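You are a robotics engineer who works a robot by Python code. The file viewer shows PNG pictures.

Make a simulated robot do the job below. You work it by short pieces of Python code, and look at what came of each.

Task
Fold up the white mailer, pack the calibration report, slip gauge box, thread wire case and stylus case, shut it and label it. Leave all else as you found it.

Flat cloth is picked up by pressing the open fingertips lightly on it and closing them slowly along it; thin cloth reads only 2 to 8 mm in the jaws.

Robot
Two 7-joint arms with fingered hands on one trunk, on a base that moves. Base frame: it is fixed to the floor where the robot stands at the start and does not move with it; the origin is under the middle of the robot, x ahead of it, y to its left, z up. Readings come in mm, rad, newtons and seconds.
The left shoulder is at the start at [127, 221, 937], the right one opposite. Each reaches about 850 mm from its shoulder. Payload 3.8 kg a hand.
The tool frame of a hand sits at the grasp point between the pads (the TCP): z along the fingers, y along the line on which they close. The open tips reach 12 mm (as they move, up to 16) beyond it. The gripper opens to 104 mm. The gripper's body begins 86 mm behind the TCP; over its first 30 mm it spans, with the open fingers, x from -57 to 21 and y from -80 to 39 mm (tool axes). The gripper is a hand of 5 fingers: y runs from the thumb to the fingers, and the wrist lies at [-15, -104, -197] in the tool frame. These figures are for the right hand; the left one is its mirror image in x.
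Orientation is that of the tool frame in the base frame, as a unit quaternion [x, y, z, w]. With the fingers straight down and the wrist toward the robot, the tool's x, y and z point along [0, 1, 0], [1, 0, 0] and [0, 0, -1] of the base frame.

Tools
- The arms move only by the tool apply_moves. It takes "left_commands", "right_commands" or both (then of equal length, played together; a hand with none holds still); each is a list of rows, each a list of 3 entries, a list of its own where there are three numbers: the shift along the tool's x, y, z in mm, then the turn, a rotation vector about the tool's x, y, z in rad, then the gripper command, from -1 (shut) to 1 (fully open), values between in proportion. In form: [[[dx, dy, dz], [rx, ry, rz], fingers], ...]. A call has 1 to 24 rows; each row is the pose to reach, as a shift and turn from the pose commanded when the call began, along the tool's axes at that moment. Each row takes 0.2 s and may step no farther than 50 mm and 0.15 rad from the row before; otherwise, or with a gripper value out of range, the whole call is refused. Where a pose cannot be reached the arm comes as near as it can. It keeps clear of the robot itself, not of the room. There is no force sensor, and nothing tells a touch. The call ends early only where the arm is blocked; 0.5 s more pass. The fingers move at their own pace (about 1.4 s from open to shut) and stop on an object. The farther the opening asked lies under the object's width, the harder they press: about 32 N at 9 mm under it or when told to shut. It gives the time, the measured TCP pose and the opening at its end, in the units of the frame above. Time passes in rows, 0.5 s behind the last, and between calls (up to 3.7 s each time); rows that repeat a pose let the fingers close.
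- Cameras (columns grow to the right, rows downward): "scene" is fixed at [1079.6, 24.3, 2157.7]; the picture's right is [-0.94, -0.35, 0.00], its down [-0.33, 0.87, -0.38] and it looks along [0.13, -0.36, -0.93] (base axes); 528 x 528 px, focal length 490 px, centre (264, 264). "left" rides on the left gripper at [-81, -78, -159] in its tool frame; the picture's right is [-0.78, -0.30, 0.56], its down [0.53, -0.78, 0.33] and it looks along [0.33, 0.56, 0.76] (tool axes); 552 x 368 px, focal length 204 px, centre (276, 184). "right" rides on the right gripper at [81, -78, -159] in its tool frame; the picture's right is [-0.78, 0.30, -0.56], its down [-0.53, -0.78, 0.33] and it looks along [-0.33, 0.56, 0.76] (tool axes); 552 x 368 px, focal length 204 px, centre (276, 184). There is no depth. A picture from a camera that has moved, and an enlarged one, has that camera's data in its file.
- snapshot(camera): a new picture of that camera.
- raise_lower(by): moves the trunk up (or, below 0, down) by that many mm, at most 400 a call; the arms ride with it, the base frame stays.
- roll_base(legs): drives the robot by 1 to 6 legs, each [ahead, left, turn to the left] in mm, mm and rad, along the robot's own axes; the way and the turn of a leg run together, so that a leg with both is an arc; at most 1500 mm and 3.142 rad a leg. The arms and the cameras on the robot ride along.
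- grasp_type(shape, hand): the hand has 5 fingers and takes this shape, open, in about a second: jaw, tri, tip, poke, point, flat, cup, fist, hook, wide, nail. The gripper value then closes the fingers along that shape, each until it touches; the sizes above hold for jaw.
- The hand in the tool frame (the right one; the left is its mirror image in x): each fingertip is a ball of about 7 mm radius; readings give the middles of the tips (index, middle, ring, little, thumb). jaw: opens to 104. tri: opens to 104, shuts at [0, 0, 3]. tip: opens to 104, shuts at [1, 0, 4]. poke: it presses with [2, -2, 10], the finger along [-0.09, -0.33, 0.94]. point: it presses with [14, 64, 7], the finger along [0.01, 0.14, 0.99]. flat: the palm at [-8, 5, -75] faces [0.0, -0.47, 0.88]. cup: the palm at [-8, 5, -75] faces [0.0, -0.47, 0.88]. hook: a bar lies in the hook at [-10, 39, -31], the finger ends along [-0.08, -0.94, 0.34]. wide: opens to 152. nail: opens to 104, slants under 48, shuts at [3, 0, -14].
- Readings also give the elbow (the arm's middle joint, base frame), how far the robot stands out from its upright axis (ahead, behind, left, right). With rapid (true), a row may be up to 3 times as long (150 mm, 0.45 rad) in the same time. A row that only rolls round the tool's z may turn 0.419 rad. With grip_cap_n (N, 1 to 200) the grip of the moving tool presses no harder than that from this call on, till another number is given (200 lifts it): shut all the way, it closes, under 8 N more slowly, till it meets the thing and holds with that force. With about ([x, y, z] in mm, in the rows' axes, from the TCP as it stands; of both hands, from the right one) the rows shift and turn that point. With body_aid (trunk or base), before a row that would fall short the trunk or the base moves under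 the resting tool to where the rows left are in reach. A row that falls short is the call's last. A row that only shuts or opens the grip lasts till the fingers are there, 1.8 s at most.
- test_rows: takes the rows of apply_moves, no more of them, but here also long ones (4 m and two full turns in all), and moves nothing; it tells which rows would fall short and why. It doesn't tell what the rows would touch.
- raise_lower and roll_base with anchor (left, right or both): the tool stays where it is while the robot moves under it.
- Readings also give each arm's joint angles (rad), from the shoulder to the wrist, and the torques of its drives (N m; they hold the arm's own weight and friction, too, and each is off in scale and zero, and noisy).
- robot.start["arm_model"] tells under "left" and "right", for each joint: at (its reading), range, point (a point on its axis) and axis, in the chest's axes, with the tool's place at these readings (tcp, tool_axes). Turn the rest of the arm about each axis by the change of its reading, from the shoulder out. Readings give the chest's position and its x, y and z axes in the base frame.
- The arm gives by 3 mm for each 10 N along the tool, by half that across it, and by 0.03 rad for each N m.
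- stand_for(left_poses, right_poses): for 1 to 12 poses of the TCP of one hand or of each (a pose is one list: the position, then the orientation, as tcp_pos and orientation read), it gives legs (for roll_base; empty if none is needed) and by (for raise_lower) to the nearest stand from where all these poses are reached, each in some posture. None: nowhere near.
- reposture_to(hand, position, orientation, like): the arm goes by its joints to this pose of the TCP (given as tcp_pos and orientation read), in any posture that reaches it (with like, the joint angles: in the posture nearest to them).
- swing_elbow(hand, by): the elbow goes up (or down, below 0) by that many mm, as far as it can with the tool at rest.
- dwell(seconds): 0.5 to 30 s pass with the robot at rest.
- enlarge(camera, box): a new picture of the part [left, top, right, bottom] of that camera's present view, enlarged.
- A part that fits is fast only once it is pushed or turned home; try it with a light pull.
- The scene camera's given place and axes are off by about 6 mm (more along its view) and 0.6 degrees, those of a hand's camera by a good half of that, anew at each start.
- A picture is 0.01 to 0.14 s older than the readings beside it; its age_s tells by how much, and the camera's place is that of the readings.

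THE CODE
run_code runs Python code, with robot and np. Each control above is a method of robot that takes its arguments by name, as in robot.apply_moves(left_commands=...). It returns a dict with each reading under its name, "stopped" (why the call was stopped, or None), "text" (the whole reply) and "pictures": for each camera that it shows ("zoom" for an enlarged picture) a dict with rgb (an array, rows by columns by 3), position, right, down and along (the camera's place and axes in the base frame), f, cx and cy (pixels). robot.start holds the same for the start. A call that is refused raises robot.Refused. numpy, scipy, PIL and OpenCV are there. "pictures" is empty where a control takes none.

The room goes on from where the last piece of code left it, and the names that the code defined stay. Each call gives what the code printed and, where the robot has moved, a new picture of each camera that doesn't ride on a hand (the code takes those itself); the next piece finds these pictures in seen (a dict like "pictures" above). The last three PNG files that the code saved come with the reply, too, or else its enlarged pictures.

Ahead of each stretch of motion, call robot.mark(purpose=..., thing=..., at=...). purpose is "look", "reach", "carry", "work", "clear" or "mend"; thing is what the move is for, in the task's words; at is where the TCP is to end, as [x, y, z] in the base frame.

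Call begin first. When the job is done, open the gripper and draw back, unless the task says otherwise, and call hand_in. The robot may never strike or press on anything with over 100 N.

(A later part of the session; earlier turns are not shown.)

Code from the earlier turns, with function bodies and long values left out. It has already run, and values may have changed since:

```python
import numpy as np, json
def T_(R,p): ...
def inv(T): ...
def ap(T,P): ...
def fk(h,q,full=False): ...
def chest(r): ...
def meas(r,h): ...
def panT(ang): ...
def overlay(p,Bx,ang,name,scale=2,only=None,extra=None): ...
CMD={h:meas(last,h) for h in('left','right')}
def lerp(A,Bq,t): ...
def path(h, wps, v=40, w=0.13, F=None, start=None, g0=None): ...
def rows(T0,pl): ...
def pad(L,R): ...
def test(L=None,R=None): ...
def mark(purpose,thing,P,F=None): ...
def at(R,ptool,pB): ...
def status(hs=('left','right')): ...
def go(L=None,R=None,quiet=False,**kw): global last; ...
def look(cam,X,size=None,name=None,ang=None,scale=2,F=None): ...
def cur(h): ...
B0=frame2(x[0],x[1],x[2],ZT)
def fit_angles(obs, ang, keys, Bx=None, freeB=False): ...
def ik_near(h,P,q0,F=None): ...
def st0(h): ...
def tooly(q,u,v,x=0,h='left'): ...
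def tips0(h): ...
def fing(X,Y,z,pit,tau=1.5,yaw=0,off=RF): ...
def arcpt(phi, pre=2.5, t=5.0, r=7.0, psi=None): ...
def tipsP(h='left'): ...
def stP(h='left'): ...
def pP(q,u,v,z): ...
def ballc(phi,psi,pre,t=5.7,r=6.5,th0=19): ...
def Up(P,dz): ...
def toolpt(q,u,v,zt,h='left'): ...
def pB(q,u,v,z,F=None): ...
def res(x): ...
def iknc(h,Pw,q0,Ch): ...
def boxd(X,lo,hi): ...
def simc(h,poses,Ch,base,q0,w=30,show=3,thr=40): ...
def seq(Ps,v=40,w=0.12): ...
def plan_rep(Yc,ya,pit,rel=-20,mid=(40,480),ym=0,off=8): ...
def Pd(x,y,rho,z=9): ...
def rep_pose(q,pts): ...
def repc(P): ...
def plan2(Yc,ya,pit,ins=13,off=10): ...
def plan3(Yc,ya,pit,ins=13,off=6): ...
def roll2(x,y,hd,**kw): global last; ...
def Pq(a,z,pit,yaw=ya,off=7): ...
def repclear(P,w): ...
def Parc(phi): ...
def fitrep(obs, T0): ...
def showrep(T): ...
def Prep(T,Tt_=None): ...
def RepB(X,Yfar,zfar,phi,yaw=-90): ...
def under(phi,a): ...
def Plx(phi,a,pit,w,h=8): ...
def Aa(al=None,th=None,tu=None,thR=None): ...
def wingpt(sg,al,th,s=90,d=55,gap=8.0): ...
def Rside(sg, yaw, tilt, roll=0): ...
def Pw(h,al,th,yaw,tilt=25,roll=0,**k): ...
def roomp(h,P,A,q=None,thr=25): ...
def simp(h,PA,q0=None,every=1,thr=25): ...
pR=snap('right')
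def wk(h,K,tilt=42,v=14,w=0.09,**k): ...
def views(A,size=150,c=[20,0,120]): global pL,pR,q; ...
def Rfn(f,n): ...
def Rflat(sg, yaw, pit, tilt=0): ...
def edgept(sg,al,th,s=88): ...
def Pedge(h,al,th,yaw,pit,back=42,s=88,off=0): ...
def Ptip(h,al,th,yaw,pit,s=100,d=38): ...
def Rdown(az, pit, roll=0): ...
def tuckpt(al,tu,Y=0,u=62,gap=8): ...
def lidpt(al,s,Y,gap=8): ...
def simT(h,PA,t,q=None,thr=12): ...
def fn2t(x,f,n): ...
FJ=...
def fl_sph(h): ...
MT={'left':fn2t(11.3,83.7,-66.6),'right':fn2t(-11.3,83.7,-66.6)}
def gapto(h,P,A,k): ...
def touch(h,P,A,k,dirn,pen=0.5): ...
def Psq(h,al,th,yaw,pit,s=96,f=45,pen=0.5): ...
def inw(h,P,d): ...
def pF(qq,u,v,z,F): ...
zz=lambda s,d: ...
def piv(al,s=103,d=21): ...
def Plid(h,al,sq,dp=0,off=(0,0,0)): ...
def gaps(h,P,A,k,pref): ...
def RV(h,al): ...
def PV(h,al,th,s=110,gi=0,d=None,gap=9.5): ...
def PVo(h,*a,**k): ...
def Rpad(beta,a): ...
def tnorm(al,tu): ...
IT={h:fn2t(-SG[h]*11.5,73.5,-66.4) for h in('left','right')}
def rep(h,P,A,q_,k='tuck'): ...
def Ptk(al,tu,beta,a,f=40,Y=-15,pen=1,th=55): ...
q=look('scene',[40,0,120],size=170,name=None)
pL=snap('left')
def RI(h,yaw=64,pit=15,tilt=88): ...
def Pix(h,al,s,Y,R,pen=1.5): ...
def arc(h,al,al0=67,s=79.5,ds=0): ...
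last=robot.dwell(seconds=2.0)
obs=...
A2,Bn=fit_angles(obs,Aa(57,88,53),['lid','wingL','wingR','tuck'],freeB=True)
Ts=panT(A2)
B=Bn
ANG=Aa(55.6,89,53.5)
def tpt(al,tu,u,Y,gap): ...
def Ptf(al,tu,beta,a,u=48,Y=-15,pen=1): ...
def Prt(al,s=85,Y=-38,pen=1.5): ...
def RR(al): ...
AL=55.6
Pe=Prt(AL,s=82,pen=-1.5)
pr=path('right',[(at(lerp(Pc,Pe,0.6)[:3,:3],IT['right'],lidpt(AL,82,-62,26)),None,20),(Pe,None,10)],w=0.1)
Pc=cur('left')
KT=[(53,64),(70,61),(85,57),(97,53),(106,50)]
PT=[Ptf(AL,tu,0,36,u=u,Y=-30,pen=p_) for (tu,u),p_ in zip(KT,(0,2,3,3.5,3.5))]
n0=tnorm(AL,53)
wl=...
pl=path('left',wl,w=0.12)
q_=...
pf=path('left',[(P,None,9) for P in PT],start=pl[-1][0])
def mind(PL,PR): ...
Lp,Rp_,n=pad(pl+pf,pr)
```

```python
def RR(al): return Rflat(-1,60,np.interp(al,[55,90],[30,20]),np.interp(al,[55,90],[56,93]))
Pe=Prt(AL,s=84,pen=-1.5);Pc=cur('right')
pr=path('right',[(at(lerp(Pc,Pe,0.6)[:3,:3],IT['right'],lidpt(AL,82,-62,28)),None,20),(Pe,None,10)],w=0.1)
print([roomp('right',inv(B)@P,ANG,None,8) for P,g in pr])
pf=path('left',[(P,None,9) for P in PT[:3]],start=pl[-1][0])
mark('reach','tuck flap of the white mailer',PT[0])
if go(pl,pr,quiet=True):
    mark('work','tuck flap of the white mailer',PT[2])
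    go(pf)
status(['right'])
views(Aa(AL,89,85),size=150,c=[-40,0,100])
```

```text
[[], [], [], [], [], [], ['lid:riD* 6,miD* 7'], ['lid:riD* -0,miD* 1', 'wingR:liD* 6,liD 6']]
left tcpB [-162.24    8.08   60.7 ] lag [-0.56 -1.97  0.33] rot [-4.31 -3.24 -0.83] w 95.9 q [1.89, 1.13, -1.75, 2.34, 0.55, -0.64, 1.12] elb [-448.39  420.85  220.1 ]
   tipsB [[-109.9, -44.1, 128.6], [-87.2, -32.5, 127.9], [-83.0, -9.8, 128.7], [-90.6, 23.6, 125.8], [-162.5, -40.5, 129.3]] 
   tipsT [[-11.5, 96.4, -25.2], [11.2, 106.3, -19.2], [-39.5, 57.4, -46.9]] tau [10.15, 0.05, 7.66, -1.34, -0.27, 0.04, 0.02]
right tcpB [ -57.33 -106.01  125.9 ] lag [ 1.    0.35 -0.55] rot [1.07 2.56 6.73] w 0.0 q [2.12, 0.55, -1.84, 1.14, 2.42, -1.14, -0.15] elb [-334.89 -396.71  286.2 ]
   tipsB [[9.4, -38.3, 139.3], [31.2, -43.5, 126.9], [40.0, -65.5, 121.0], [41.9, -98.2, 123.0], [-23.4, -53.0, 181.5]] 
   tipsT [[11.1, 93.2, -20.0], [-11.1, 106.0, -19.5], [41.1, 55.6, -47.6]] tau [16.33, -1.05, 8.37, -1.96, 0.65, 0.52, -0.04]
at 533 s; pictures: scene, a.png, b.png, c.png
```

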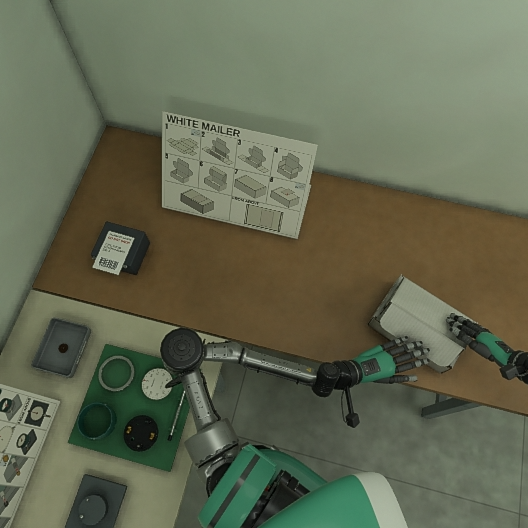

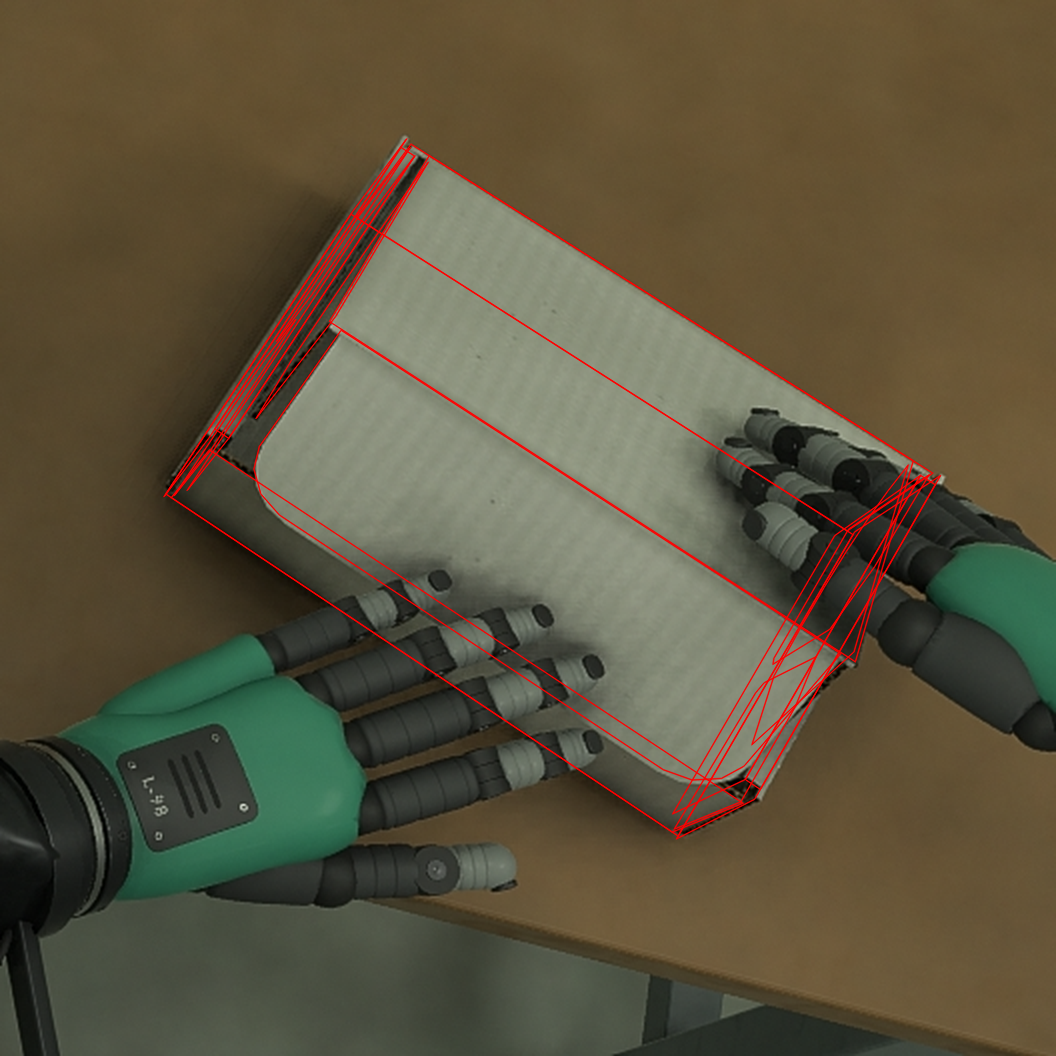

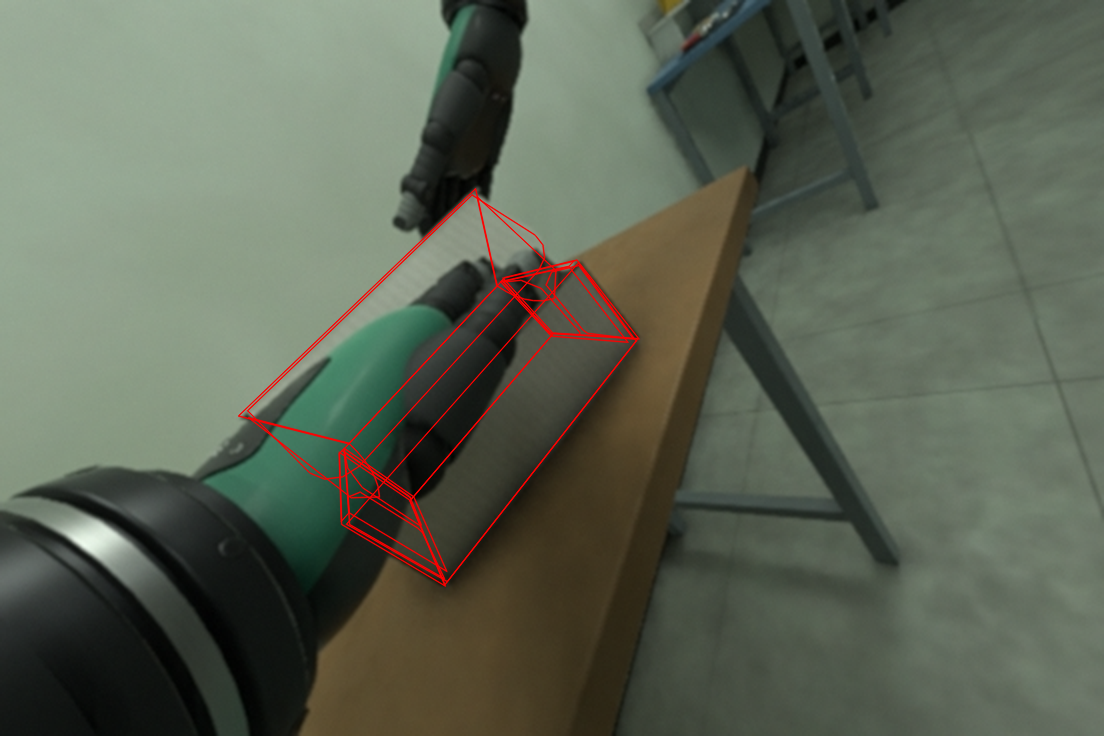

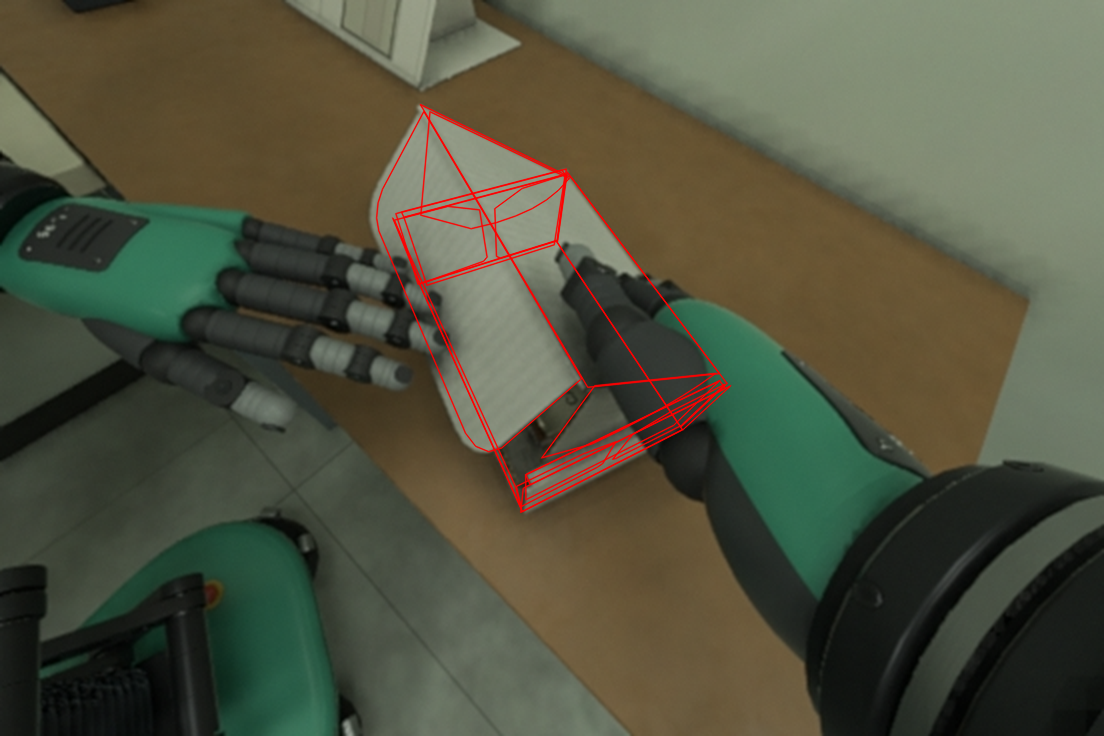

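```python
pf=path('left',[(P,None,7) for P in PT[3:]])
mark('work','tuck flap of the white mailer',PT[-1])
go(pf)
views(Aa(AL,89,106),size=150,c=[-40,0,100])
qz=look('right',[-70,-90,100],size=120,name='b.png',ang=Aa(AL,89,106))
```

```text
left tcpB [-142.97    8.8    53.7 ] lag [ 0.07 -1.24  0.98] rot [-2.75 -5.5  -0.19] w 95.9 q [1.87, 1.1, -1.75, 2.27, 0.55, -0.6, 1.1] elb [-438.34  417.75  215.9 ]
   tipsB [[-90.8, -43.4, 121.6], [-68.1, -31.9, 121.0], [-63.4, -8.0, 120.4], [-71.4, 24.2, 119.0], [-143.4, -39.8, 122.2]] 
   tipsT [[-11.5, 96.4, -25.2], [11.2, 106.3, -19.2], [-39.5, 57.4, -46.9]] tau [10.12, -0.93, 8.18, -2.3, -0.48, -0.09, 0.11]
at 534 s; pictures: scene, a.png, c.png, b.png
```

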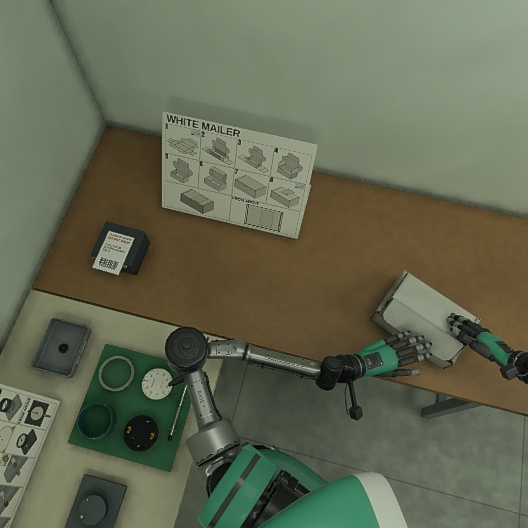

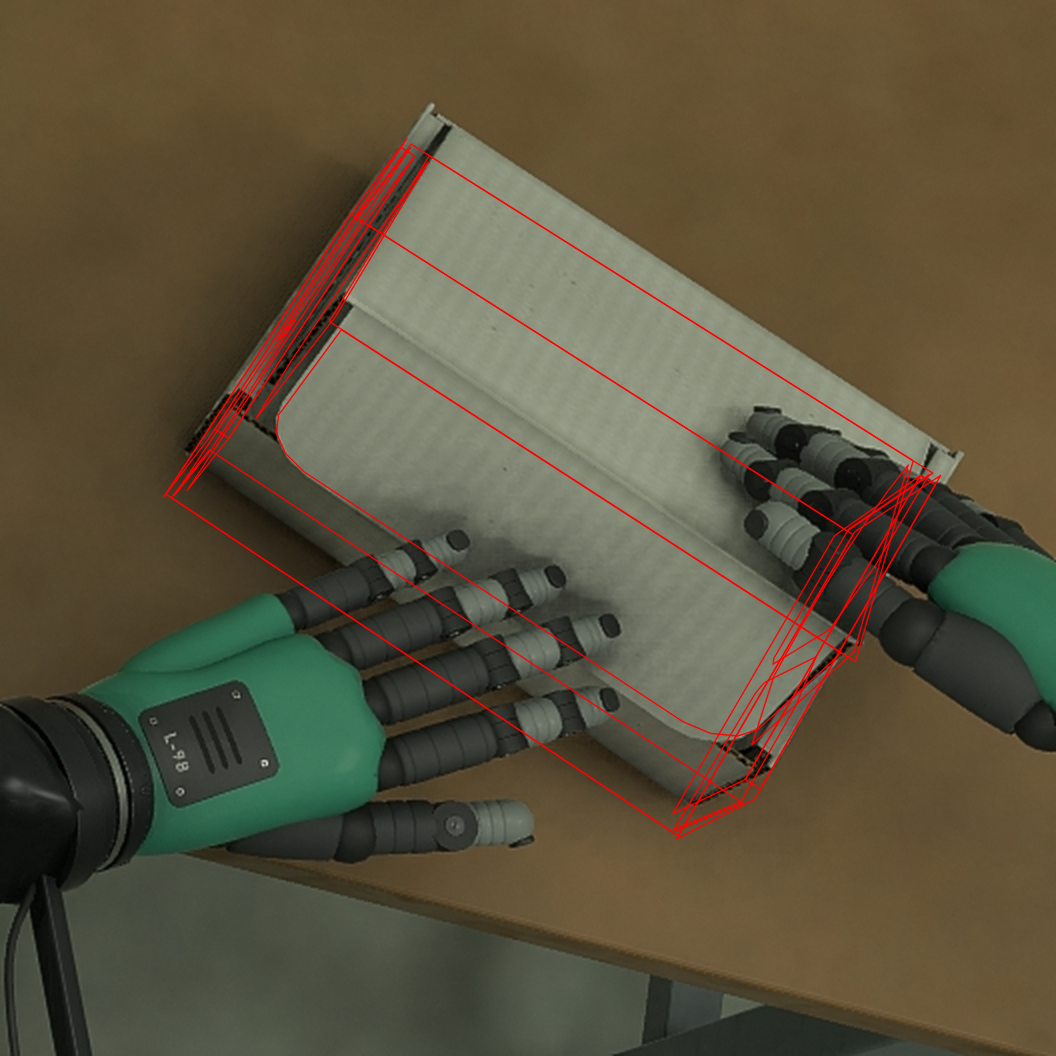

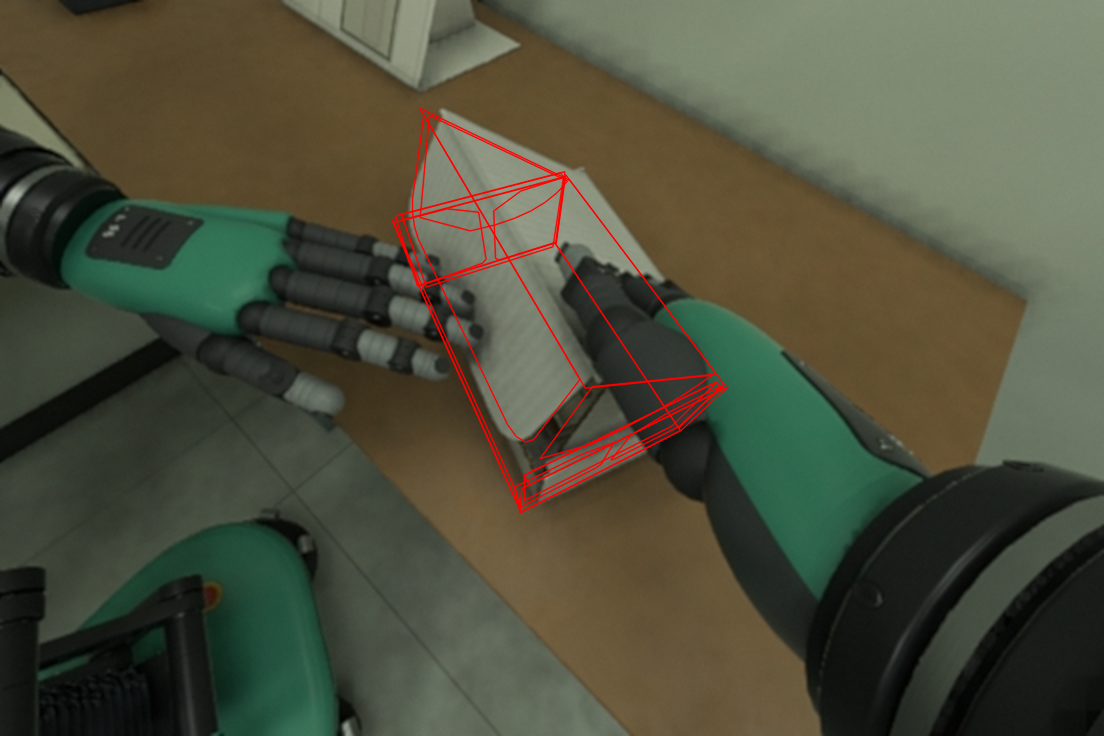

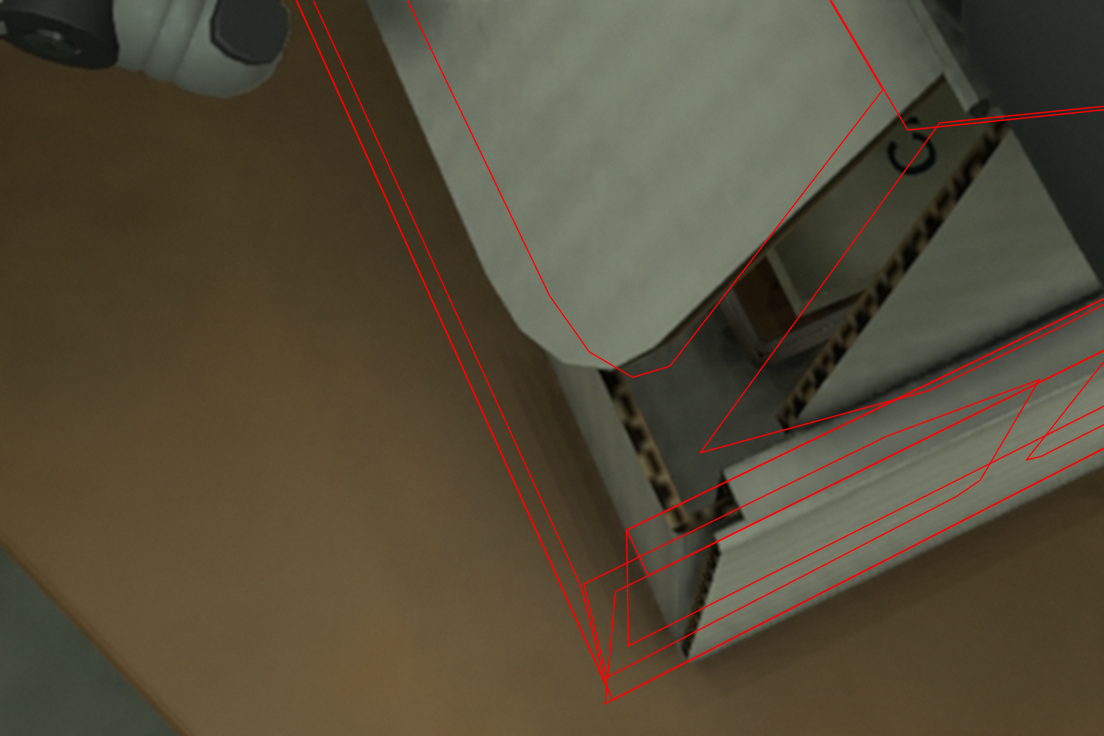

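```python
obs=[(q,'base',(-73,114,-1.5),185,448),(q,'base',(-73,-114,-1.5),693,808),(q,'lid',(293,102.5,-1.5),346,297),(q,'lid',(293,-102.5,-1.5),857,643),(q,'wingL',(261,174,-1),272,382),(q,'back',(153,-110.5,-1.5),957,453),(q,'back',(153,110.5,-1.5),433,111),
(qz,'base',(-73,-114,-1.5),687,660),(qz,'front',(-153,-110.5,-1.5),680,527),(qz,'lid',(293,-102.5,-1.5),982,106),(qz,'wingR',(261,-174,-1),783,421),(pR,'lid',(293,102.5,-1.5),441,110),(pR,'back',(153,110.5,-1.5),583,168),
(q,'tuck',(369,78,-2),300,478),(q,'tuck',(369,-78,-2),690,732),(qz,'tuck',(369,-78,-2),487,275),(qz,'tuck',(350,-97.5,-2),660,347)]
A2,Bn=fit_angles(obs,Aa(57,89,88),['lid','tuck','front'],freeB=True)
overlay(q,Bn,A2,'a.png',2);overlay(qz,Bn,A2,'b.png',2)
Ts=panT(A2);print('hinge',ap(Ts['lid'],[292,0,0]),'tip',ap(Ts['tuck'],[369,0,0]),'rim',ap(Ts['front'],[-153,0,0]))
print((ap(inv(Ts['lid'])@inv(Bn)@meas(last,'right'),last['right_fingertips'])-[153,0,0]).round(1).tolist())
print((ap(inv(Ts['tuck'])@inv(Bn)@meas(last,'left'),last['left_fingertips'])-[293,0,0]).round(1).tolist())
status(['right'])
```

```text
{'lid': np.float64(58.3), 'tuck': np.float64(92.2), 'front': np.float64(88.3)} [15.    0.05 -1.03] res [4.77 1.18 1.42 2.31 1.06 3.32 1.87 1.34 0.18 1.22 0.89 1.07 2.73 1.6  5.52 3.49 2.31]
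hinge [-44.45   0.   158.25] tip [-83.17   0.    91.69] rim [-74.41   0.    83.76]
[[96.8, -39.1, -6.2], [71.0, -44.4, -7.2], [60.5, -65.5, -7.5], [59.2, -98.9, -10.1], [146.4, -54.8, -23.6]]
[[61.1, -45.4, -33.9], [50.3, -33.4, -14.2], [48.7, -9.4, -10.2], [54.2, 22.6, -16.9], [87.1, -42.7, -79.7]]
right tcpB [ -57.73 -106.84  126.3 ] lag [ 0.6  -0.48 -0.15] rot [ 1.51 -3.4   3.24] w 0.0 q [2.12, 0.55, -1.84, 1.14, 2.42, -1.14, -0.15] elb [-334.89 -396.71  286.2 ]
   tipsB [[8.8, -39.0, 140.9], [31.0, -44.7, 127.9], [39.7, -65.9, 122.6], [41.6, -99.3, 124.0], [-24.0, -54.0, 182.1]] 
   tipsT [[11.9, 93.2, -20.4], [-11.1, 106.0, -19.5], [41.1, 55.6, -47.6]] tau [15.53, -0.61, 7.7, -1.19, 0.61, 0.38, -0.05]
at 534 s; pictures: a.png, b.png
```

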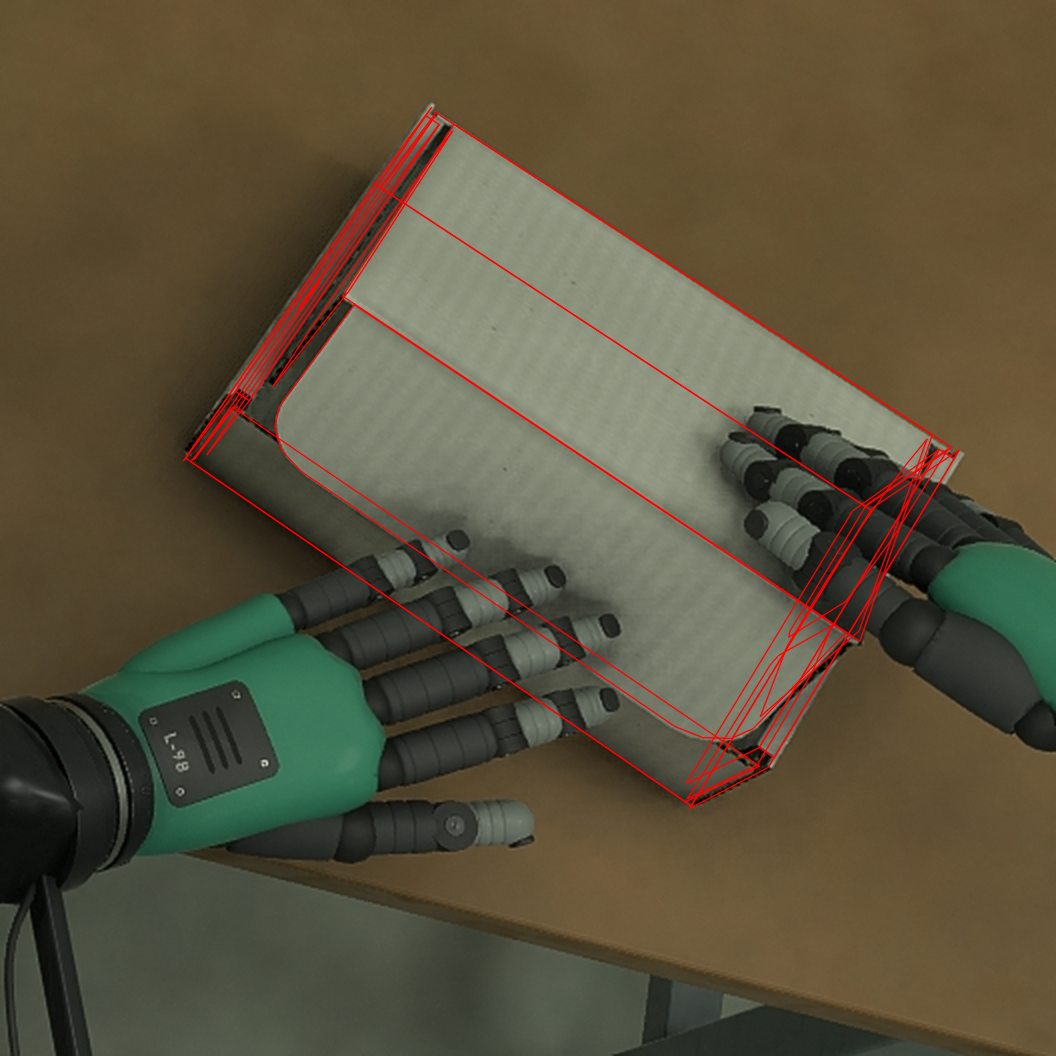

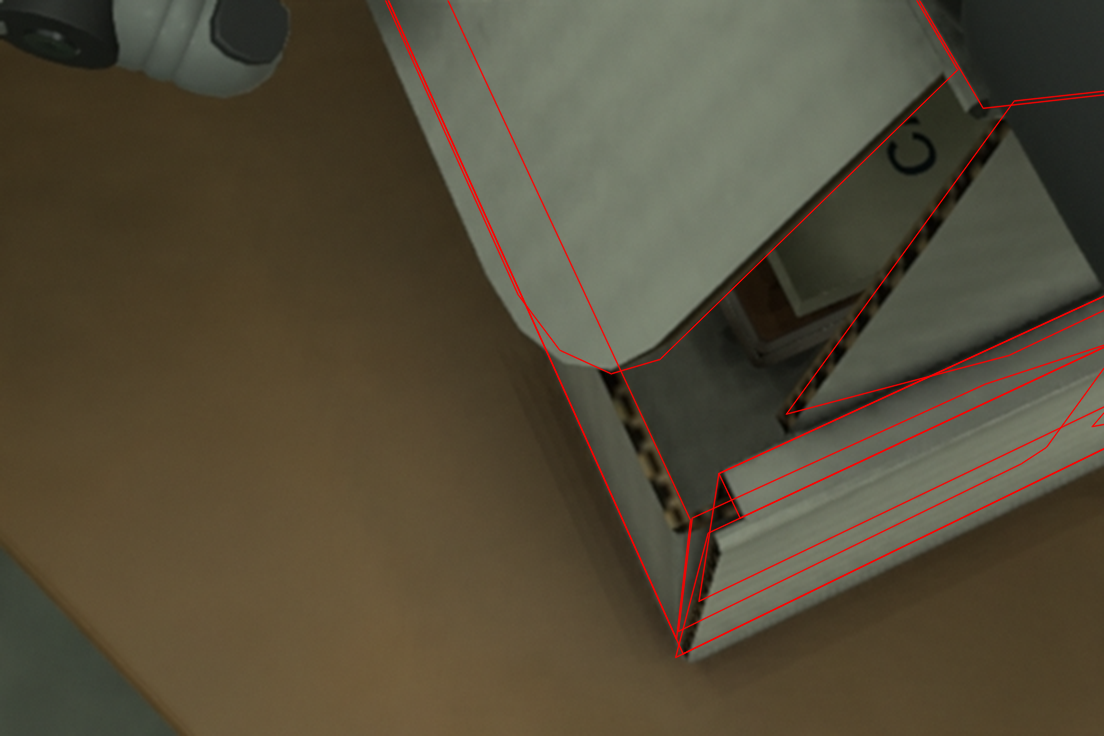

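```python
B=Bn;Bb=inv(B0)@B;ANG=Aa(58.3,89,91);ANG['front']=88
RTr=fn2t(-33,74.2,-64.9);LTr=fn2t(-55.5,49.6,-64.3)
q_=np.array(last['right_joint angles'])
for yaw,pit,tilt in((48,30,60),(42,35,60),(45,32,52),(36,35,66),(30,38,70)):
    R=Rflat(-1,yaw,pit,tilt);P=at(R,RTr,[78,-22,88.5]);qq,e=ik_near('right',P,q_);T=inv(panT(Aa(56))['lid'])@P
    print(yaw,pit,tilt,[ap(P,fn2t(*FJ[f_][3])).round(0).tolist() for f_ in FJ],'\n   ',[round(ap(T,fn2t(*FJ[f_][3]))[2]) for f_ in FJ],qq.round(2).tolist(),round(e,3),roomp('right',P,Aa(56,89,91),qq,8),round(mind(CMD['left'],B@P)))
```

```text
48 30 60 [[57.0, 12.0, 109.0], [74.0, 1.0, 94.0], [78.0, -22.0, 88.0], [74.0, -55.0, 91.0], [18.0, 5.0, 145.0]] 
    [-12, -10, -7, -6, -19] [2.09, 0.34, -1.91, 0.99, 2.35, -0.94, 0.05] 0.0 ['back:riD* -3,riD -1', 'lid:liD* -3,riD* -3'] 76
42 35 60 [[62.0, 15.0, 108.0], [77.0, 1.0, 93.0], [78.0, -22.0, 88.0], [71.0, -54.0, 93.0], [25.0, 15.0, 147.0]] 
    [-14, -10, -7, -6, -24] [2.14, 0.27, -1.97, 0.95, 2.32, -0.98, 0.22] 0.0 ['back:riD* -3,riD -1', 'lid:riD* -3,liD* -3'] 82
45 32 52 [[64.0, 12.0, 113.0], [78.0, 1.0, 96.0], [78.0, -22.0, 88.0], [70.0, -54.0, 89.0], [28.0, 8.0, 153.0]] 
    [-19, -13, -7, -3, -32] [2.09, 0.32, -1.92, 0.96, 2.39, -0.95, 0.2] 0.0 ['back:riD* -3,riD -1', 'lid:liD* -6,liD -5'] 86
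36 35 66 [[63.0, 17.0, 105.0], [78.0, 2.0, 92.0], [78.0, -22.0, 88.0], [69.0, -54.0, 95.0], [24.0, 21.0, 141.0]] 
    [-12, -9, -7, -7, -19] [2.19, 0.26, -2.04, 1.04, 2.24, -0.91, 0.34] 0.0 ['back:riD* -3,riD -1', 'lid:riD* -3,liD* -3'] 74
30 38 70 [[66.0, 19.0, 102.0], [79.0, 2.0, 90.0], [78.0, -22.0, 88.0], [67.0, -52.0, 97.0], [27.0, 28.0, 138.0]] 
    [-11, -9, -7, -8, -19] [2.23, 0.18, -2.08, 1.0, 2.21, -0.95, 0.44] 0.0 ['back:riD* -3,riD -1', 'lid:riD* -3,riD -2'] 74
at 534 s; pictures: none, as the robot has not moved
```

```python
Ra=Rflat(-1,42,35,62);PA_=at(Ra,RTr,[77.5,-24,88.5]);Pc=cur('right');nl=panT(Aa(57))['lid'][:3,2]
pr=path('right',[(T_(np.eye(3),-8*nl+[3,0,0])@Pc,None,9),(T_(np.eye(3),[6,0,7])@PA_,None,20),(PA_,None,6)],w=0.1)
pl=path('left',[(T_(np.eye(3),[-9,0,7])@cur('left'),None,6)])
q_=np.array(last['right_joint angles'])
for P,g in pr:
    P=inv(B)@P;q_,e=ik_near('right',P,q_);print(ap(P,RTr).round(0),q_.round(2).tolist(),round(e,3),roomp('right',P,Aa(56,89,85),q_,8))
Lp,Rp_,n=pad(pl,pr)
t=robot.test_rows(left_commands=rows(CMD['left'],Lp),right_commands=rows(CMD['right'],Rp_))['text'].split('\n')[0];print(t)
if 'every row' in t:
    mark('reach','hinge edge of the white mailer',PA_)
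    go(pl,pr)
    views(Aa(57,89,83),size=150,c=[-20,0,100])
    qz=look('right',[-70,-90,100],size=120,name='b.png',ang=Aa(57,89,83))
```

```text
[ 30. -66. 126.] [2.12, 0.52, -1.83, 1.08, 2.43, -1.16, -0.16] 0.0 ['lid:riD* 0,miD* 1', 'wingR:liD* 6,liD 7']
[ 40. -60. 122.] [2.13, 0.48, -1.85, 1.06, 2.41, -1.14, -0.11] 0.0 ['lid:riD* 3,riD 4']
[ 50. -51. 116.] [2.13, 0.44, -1.88, 1.04, 2.39, -1.1, -0.04] 0.0 ['lid:riD* 4,riD 5']
[ 61. -43. 110.] [2.14, 0.38, -1.9, 1.01, 2.36, -1.06, 0.02] 0.0 ['lid:riD* 4,riD 6']
[ 71. -34. 103.] [2.14, 0.33, -1.93, 0.97, 2.34, -1.03, 0.09] 0.0 ['lid:riD* 5,riD 6']
[ 81. -26.  97.] [2.14, 0.27, -1.96, 0.92, 2.32, -1.01, 0.16] 0.0 ['back:riD* 6', 'lid:riD* 5,liD* 7']
[ 81. -24.  93.] [2.14, 0.26, -1.97, 0.93, 2.31, -0.99, 0.19] 0.0 ['back:riD* 2,riD 4', 'lid:riD* 2,liD* 3']
[ 77. -24.  88.] [2.14, 0.27, -1.98, 0.97, 2.31, -0.98, 0.2] 0.0 ['back:riD* -3,riD -1', 'lid:riD* -3,liD* -2']
every row is in reach
left tcpB [-166.98    6.07   60.9 ] lag [ 0.2  -1.09  1.18] rot [-4.25 -3.31 -0.83] w 95.9 q [1.87, 1.11, -1.74, 2.3, 0.56, -0.62, 1.1] elb [-470.32  414.56  218.5 ]
   tipsB [[-113.8, -45.1, 128.8], [-91.3, -33.2, 128.1], [-86.8, -9.9, 130.1], [-94.9, 23.3, 128.0], [-166.4, -42.5, 129.5]] 
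   tipsT [[-11.5, 96.4, -25.2], [11.2, 106.3, -19.2], [-39.5, 57.4, -46.9]] tau [9.82, 0.06, 7.89, -1.86, -0.41, 0.02, 0.1]
right tcpB [-25.64 -37.72  97.8 ] lag [-0.3  -1.3   0.99] rot [ 4.14 -2.1   4.87] w 0.0 q [2.15, 0.27, -2.0, 0.98, 2.34, -0.96, 0.19] elb [-323.39 -328.09  301.5 ]
   tipsB [[61.1, 12.1, 109.5], [76.2, -0.9, 93.9], [79.0, -24.1, 91.2], [72.2, -56.5, 96.5], [21.3, 10.7, 147.8]] 
   tipsT [[11.7, 96.8, -25.3], [-11.1, 106.0, -19.5], [41.1, 55.6, -47.6]] tau [16.74, -0.2, 7.01, -3.26, 0.29, 0.71, -0.08]
at 537 s; pictures: scene, a.png, c.png, b.png
```

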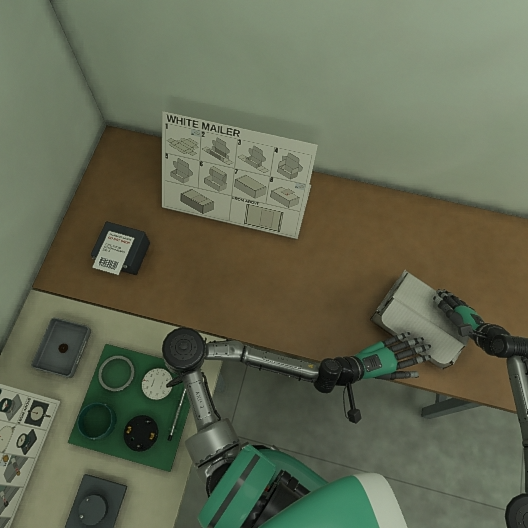

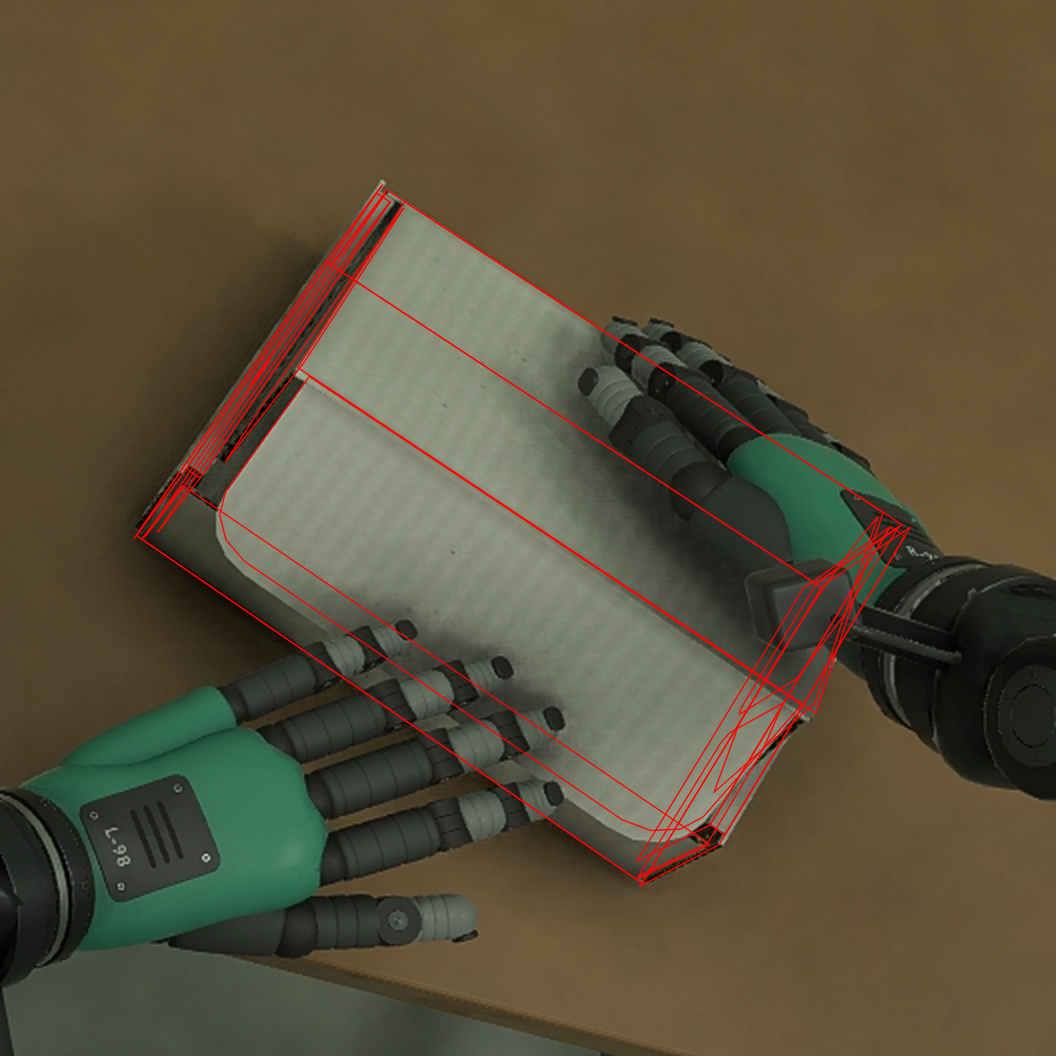

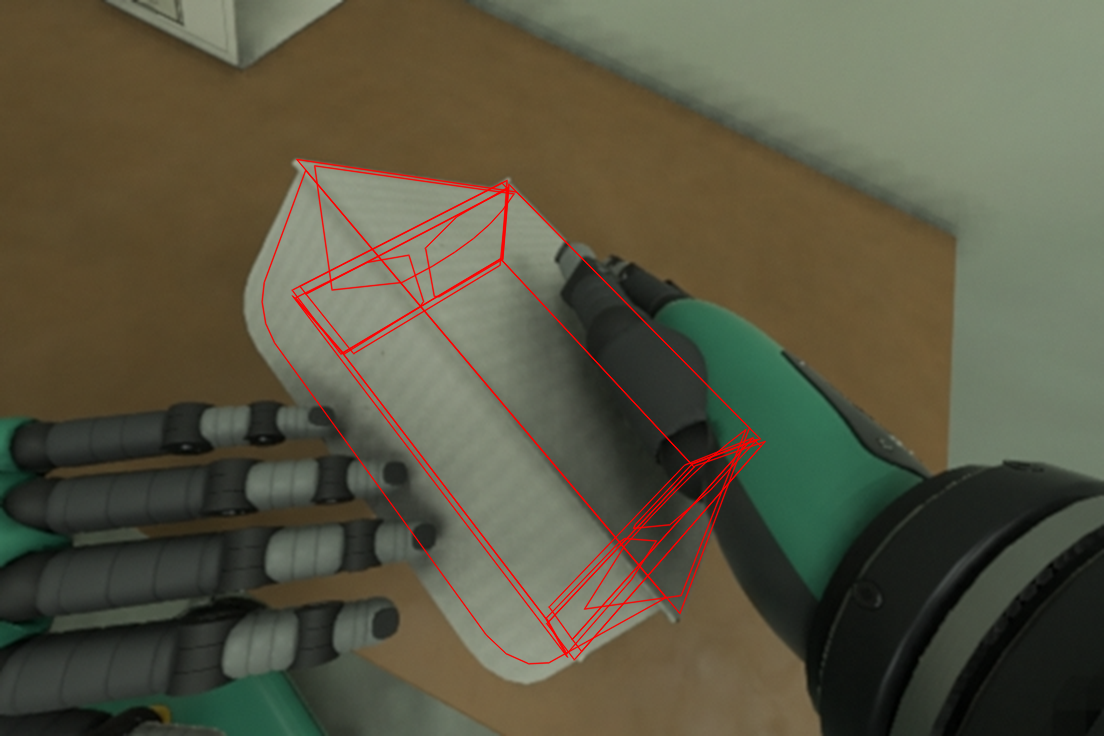

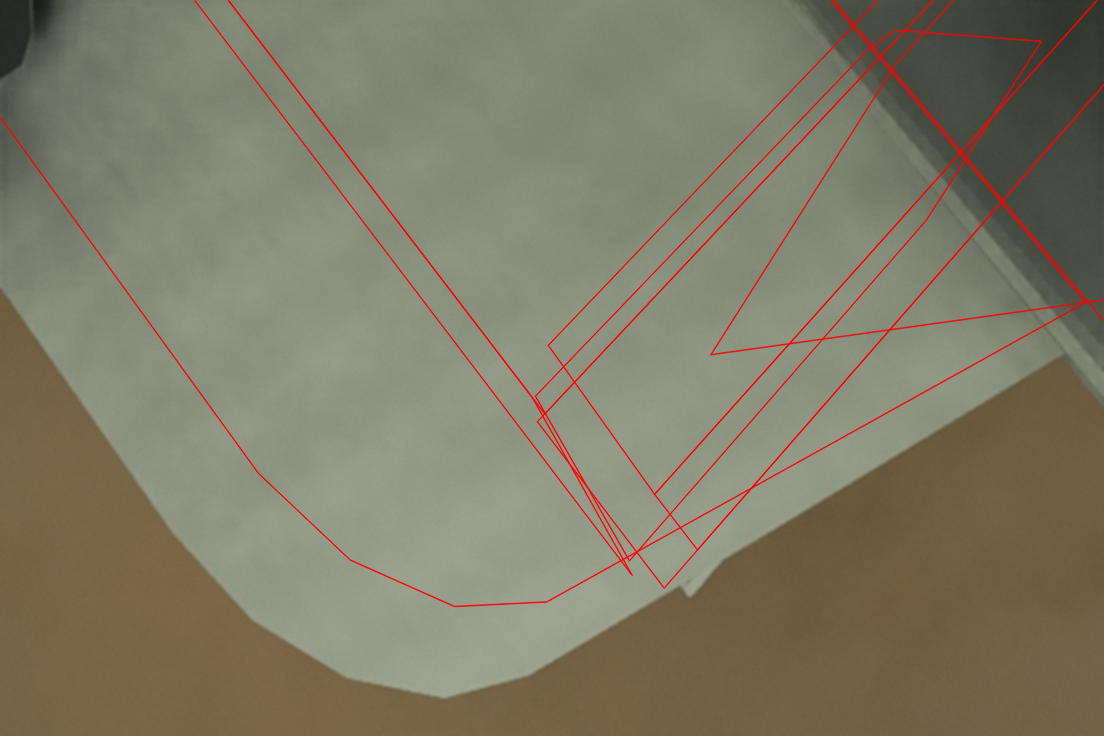

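```python
Pc=cur('left');P1=T_(np.eye(3),[25,0,1.5])@Pc
mark('work','tuck flap of the white mailer',P1)
go(path('left',[(P1,None,6)]))
status(['right'])
views(Aa(57.5,89,102),size=150,c=[-20,0,100])
qa=look('scene',[-70,90,100],size=50,name='b.png')
qb=look('left',[-70,-70,90],size=110,name='c.png')
```

```text
left tcpB [-142.61    7.78   63.3 ] lag [-0.42  0.62  2.08] rot [-2.65 -5.54 -0.19] w 95.9 q [1.88, 1.07, -1.74, 2.21, 0.62, -0.58, 1.06] elb [-455.35  407.01  223.  ]
   tipsB [[-89.5, -43.5, 131.2], [-67.0, -31.5, 130.6], [-65.0, -7.9, 131.8], [-70.7, 25.0, 130.6], [-142.1, -40.9, 131.8]] 
   tipsT [[-11.5, 96.4, -25.2], [11.2, 106.3, -19.2], [-39.5, 57.4, -46.9]] tau [11.29, -0.53, 8.38, -2.26, -0.48, -0.01, 0.05]
right tcpB [-25.2 -37.8  98.1] lag [ 0.14 -1.38  1.29] rot [ 3.04 -4.64  4.7 ] w 96.2 q [2.16, 0.28, -2.0, 0.98, 2.34, -0.96, 0.19] elb [-323.39 -328.09  301.5 ]
   tipsB [[60.7, 11.9, 109.1], [77.9, -1.0, 94.5], [81.2, -24.0, 92.5], [72.6, -56.6, 97.1], [21.6, 10.6, 148.2]] 
   tipsT [[11.6, 96.1, -24.3], [-11.6, 107.1, -20.0], [41.1, 55.6, -47.6]] tau [16.11, 0.29, 6.54, -2.1, 0.38, 0.35, -0.06]
at 538 s; pictures: scene, a.png, b.png, c.png
```

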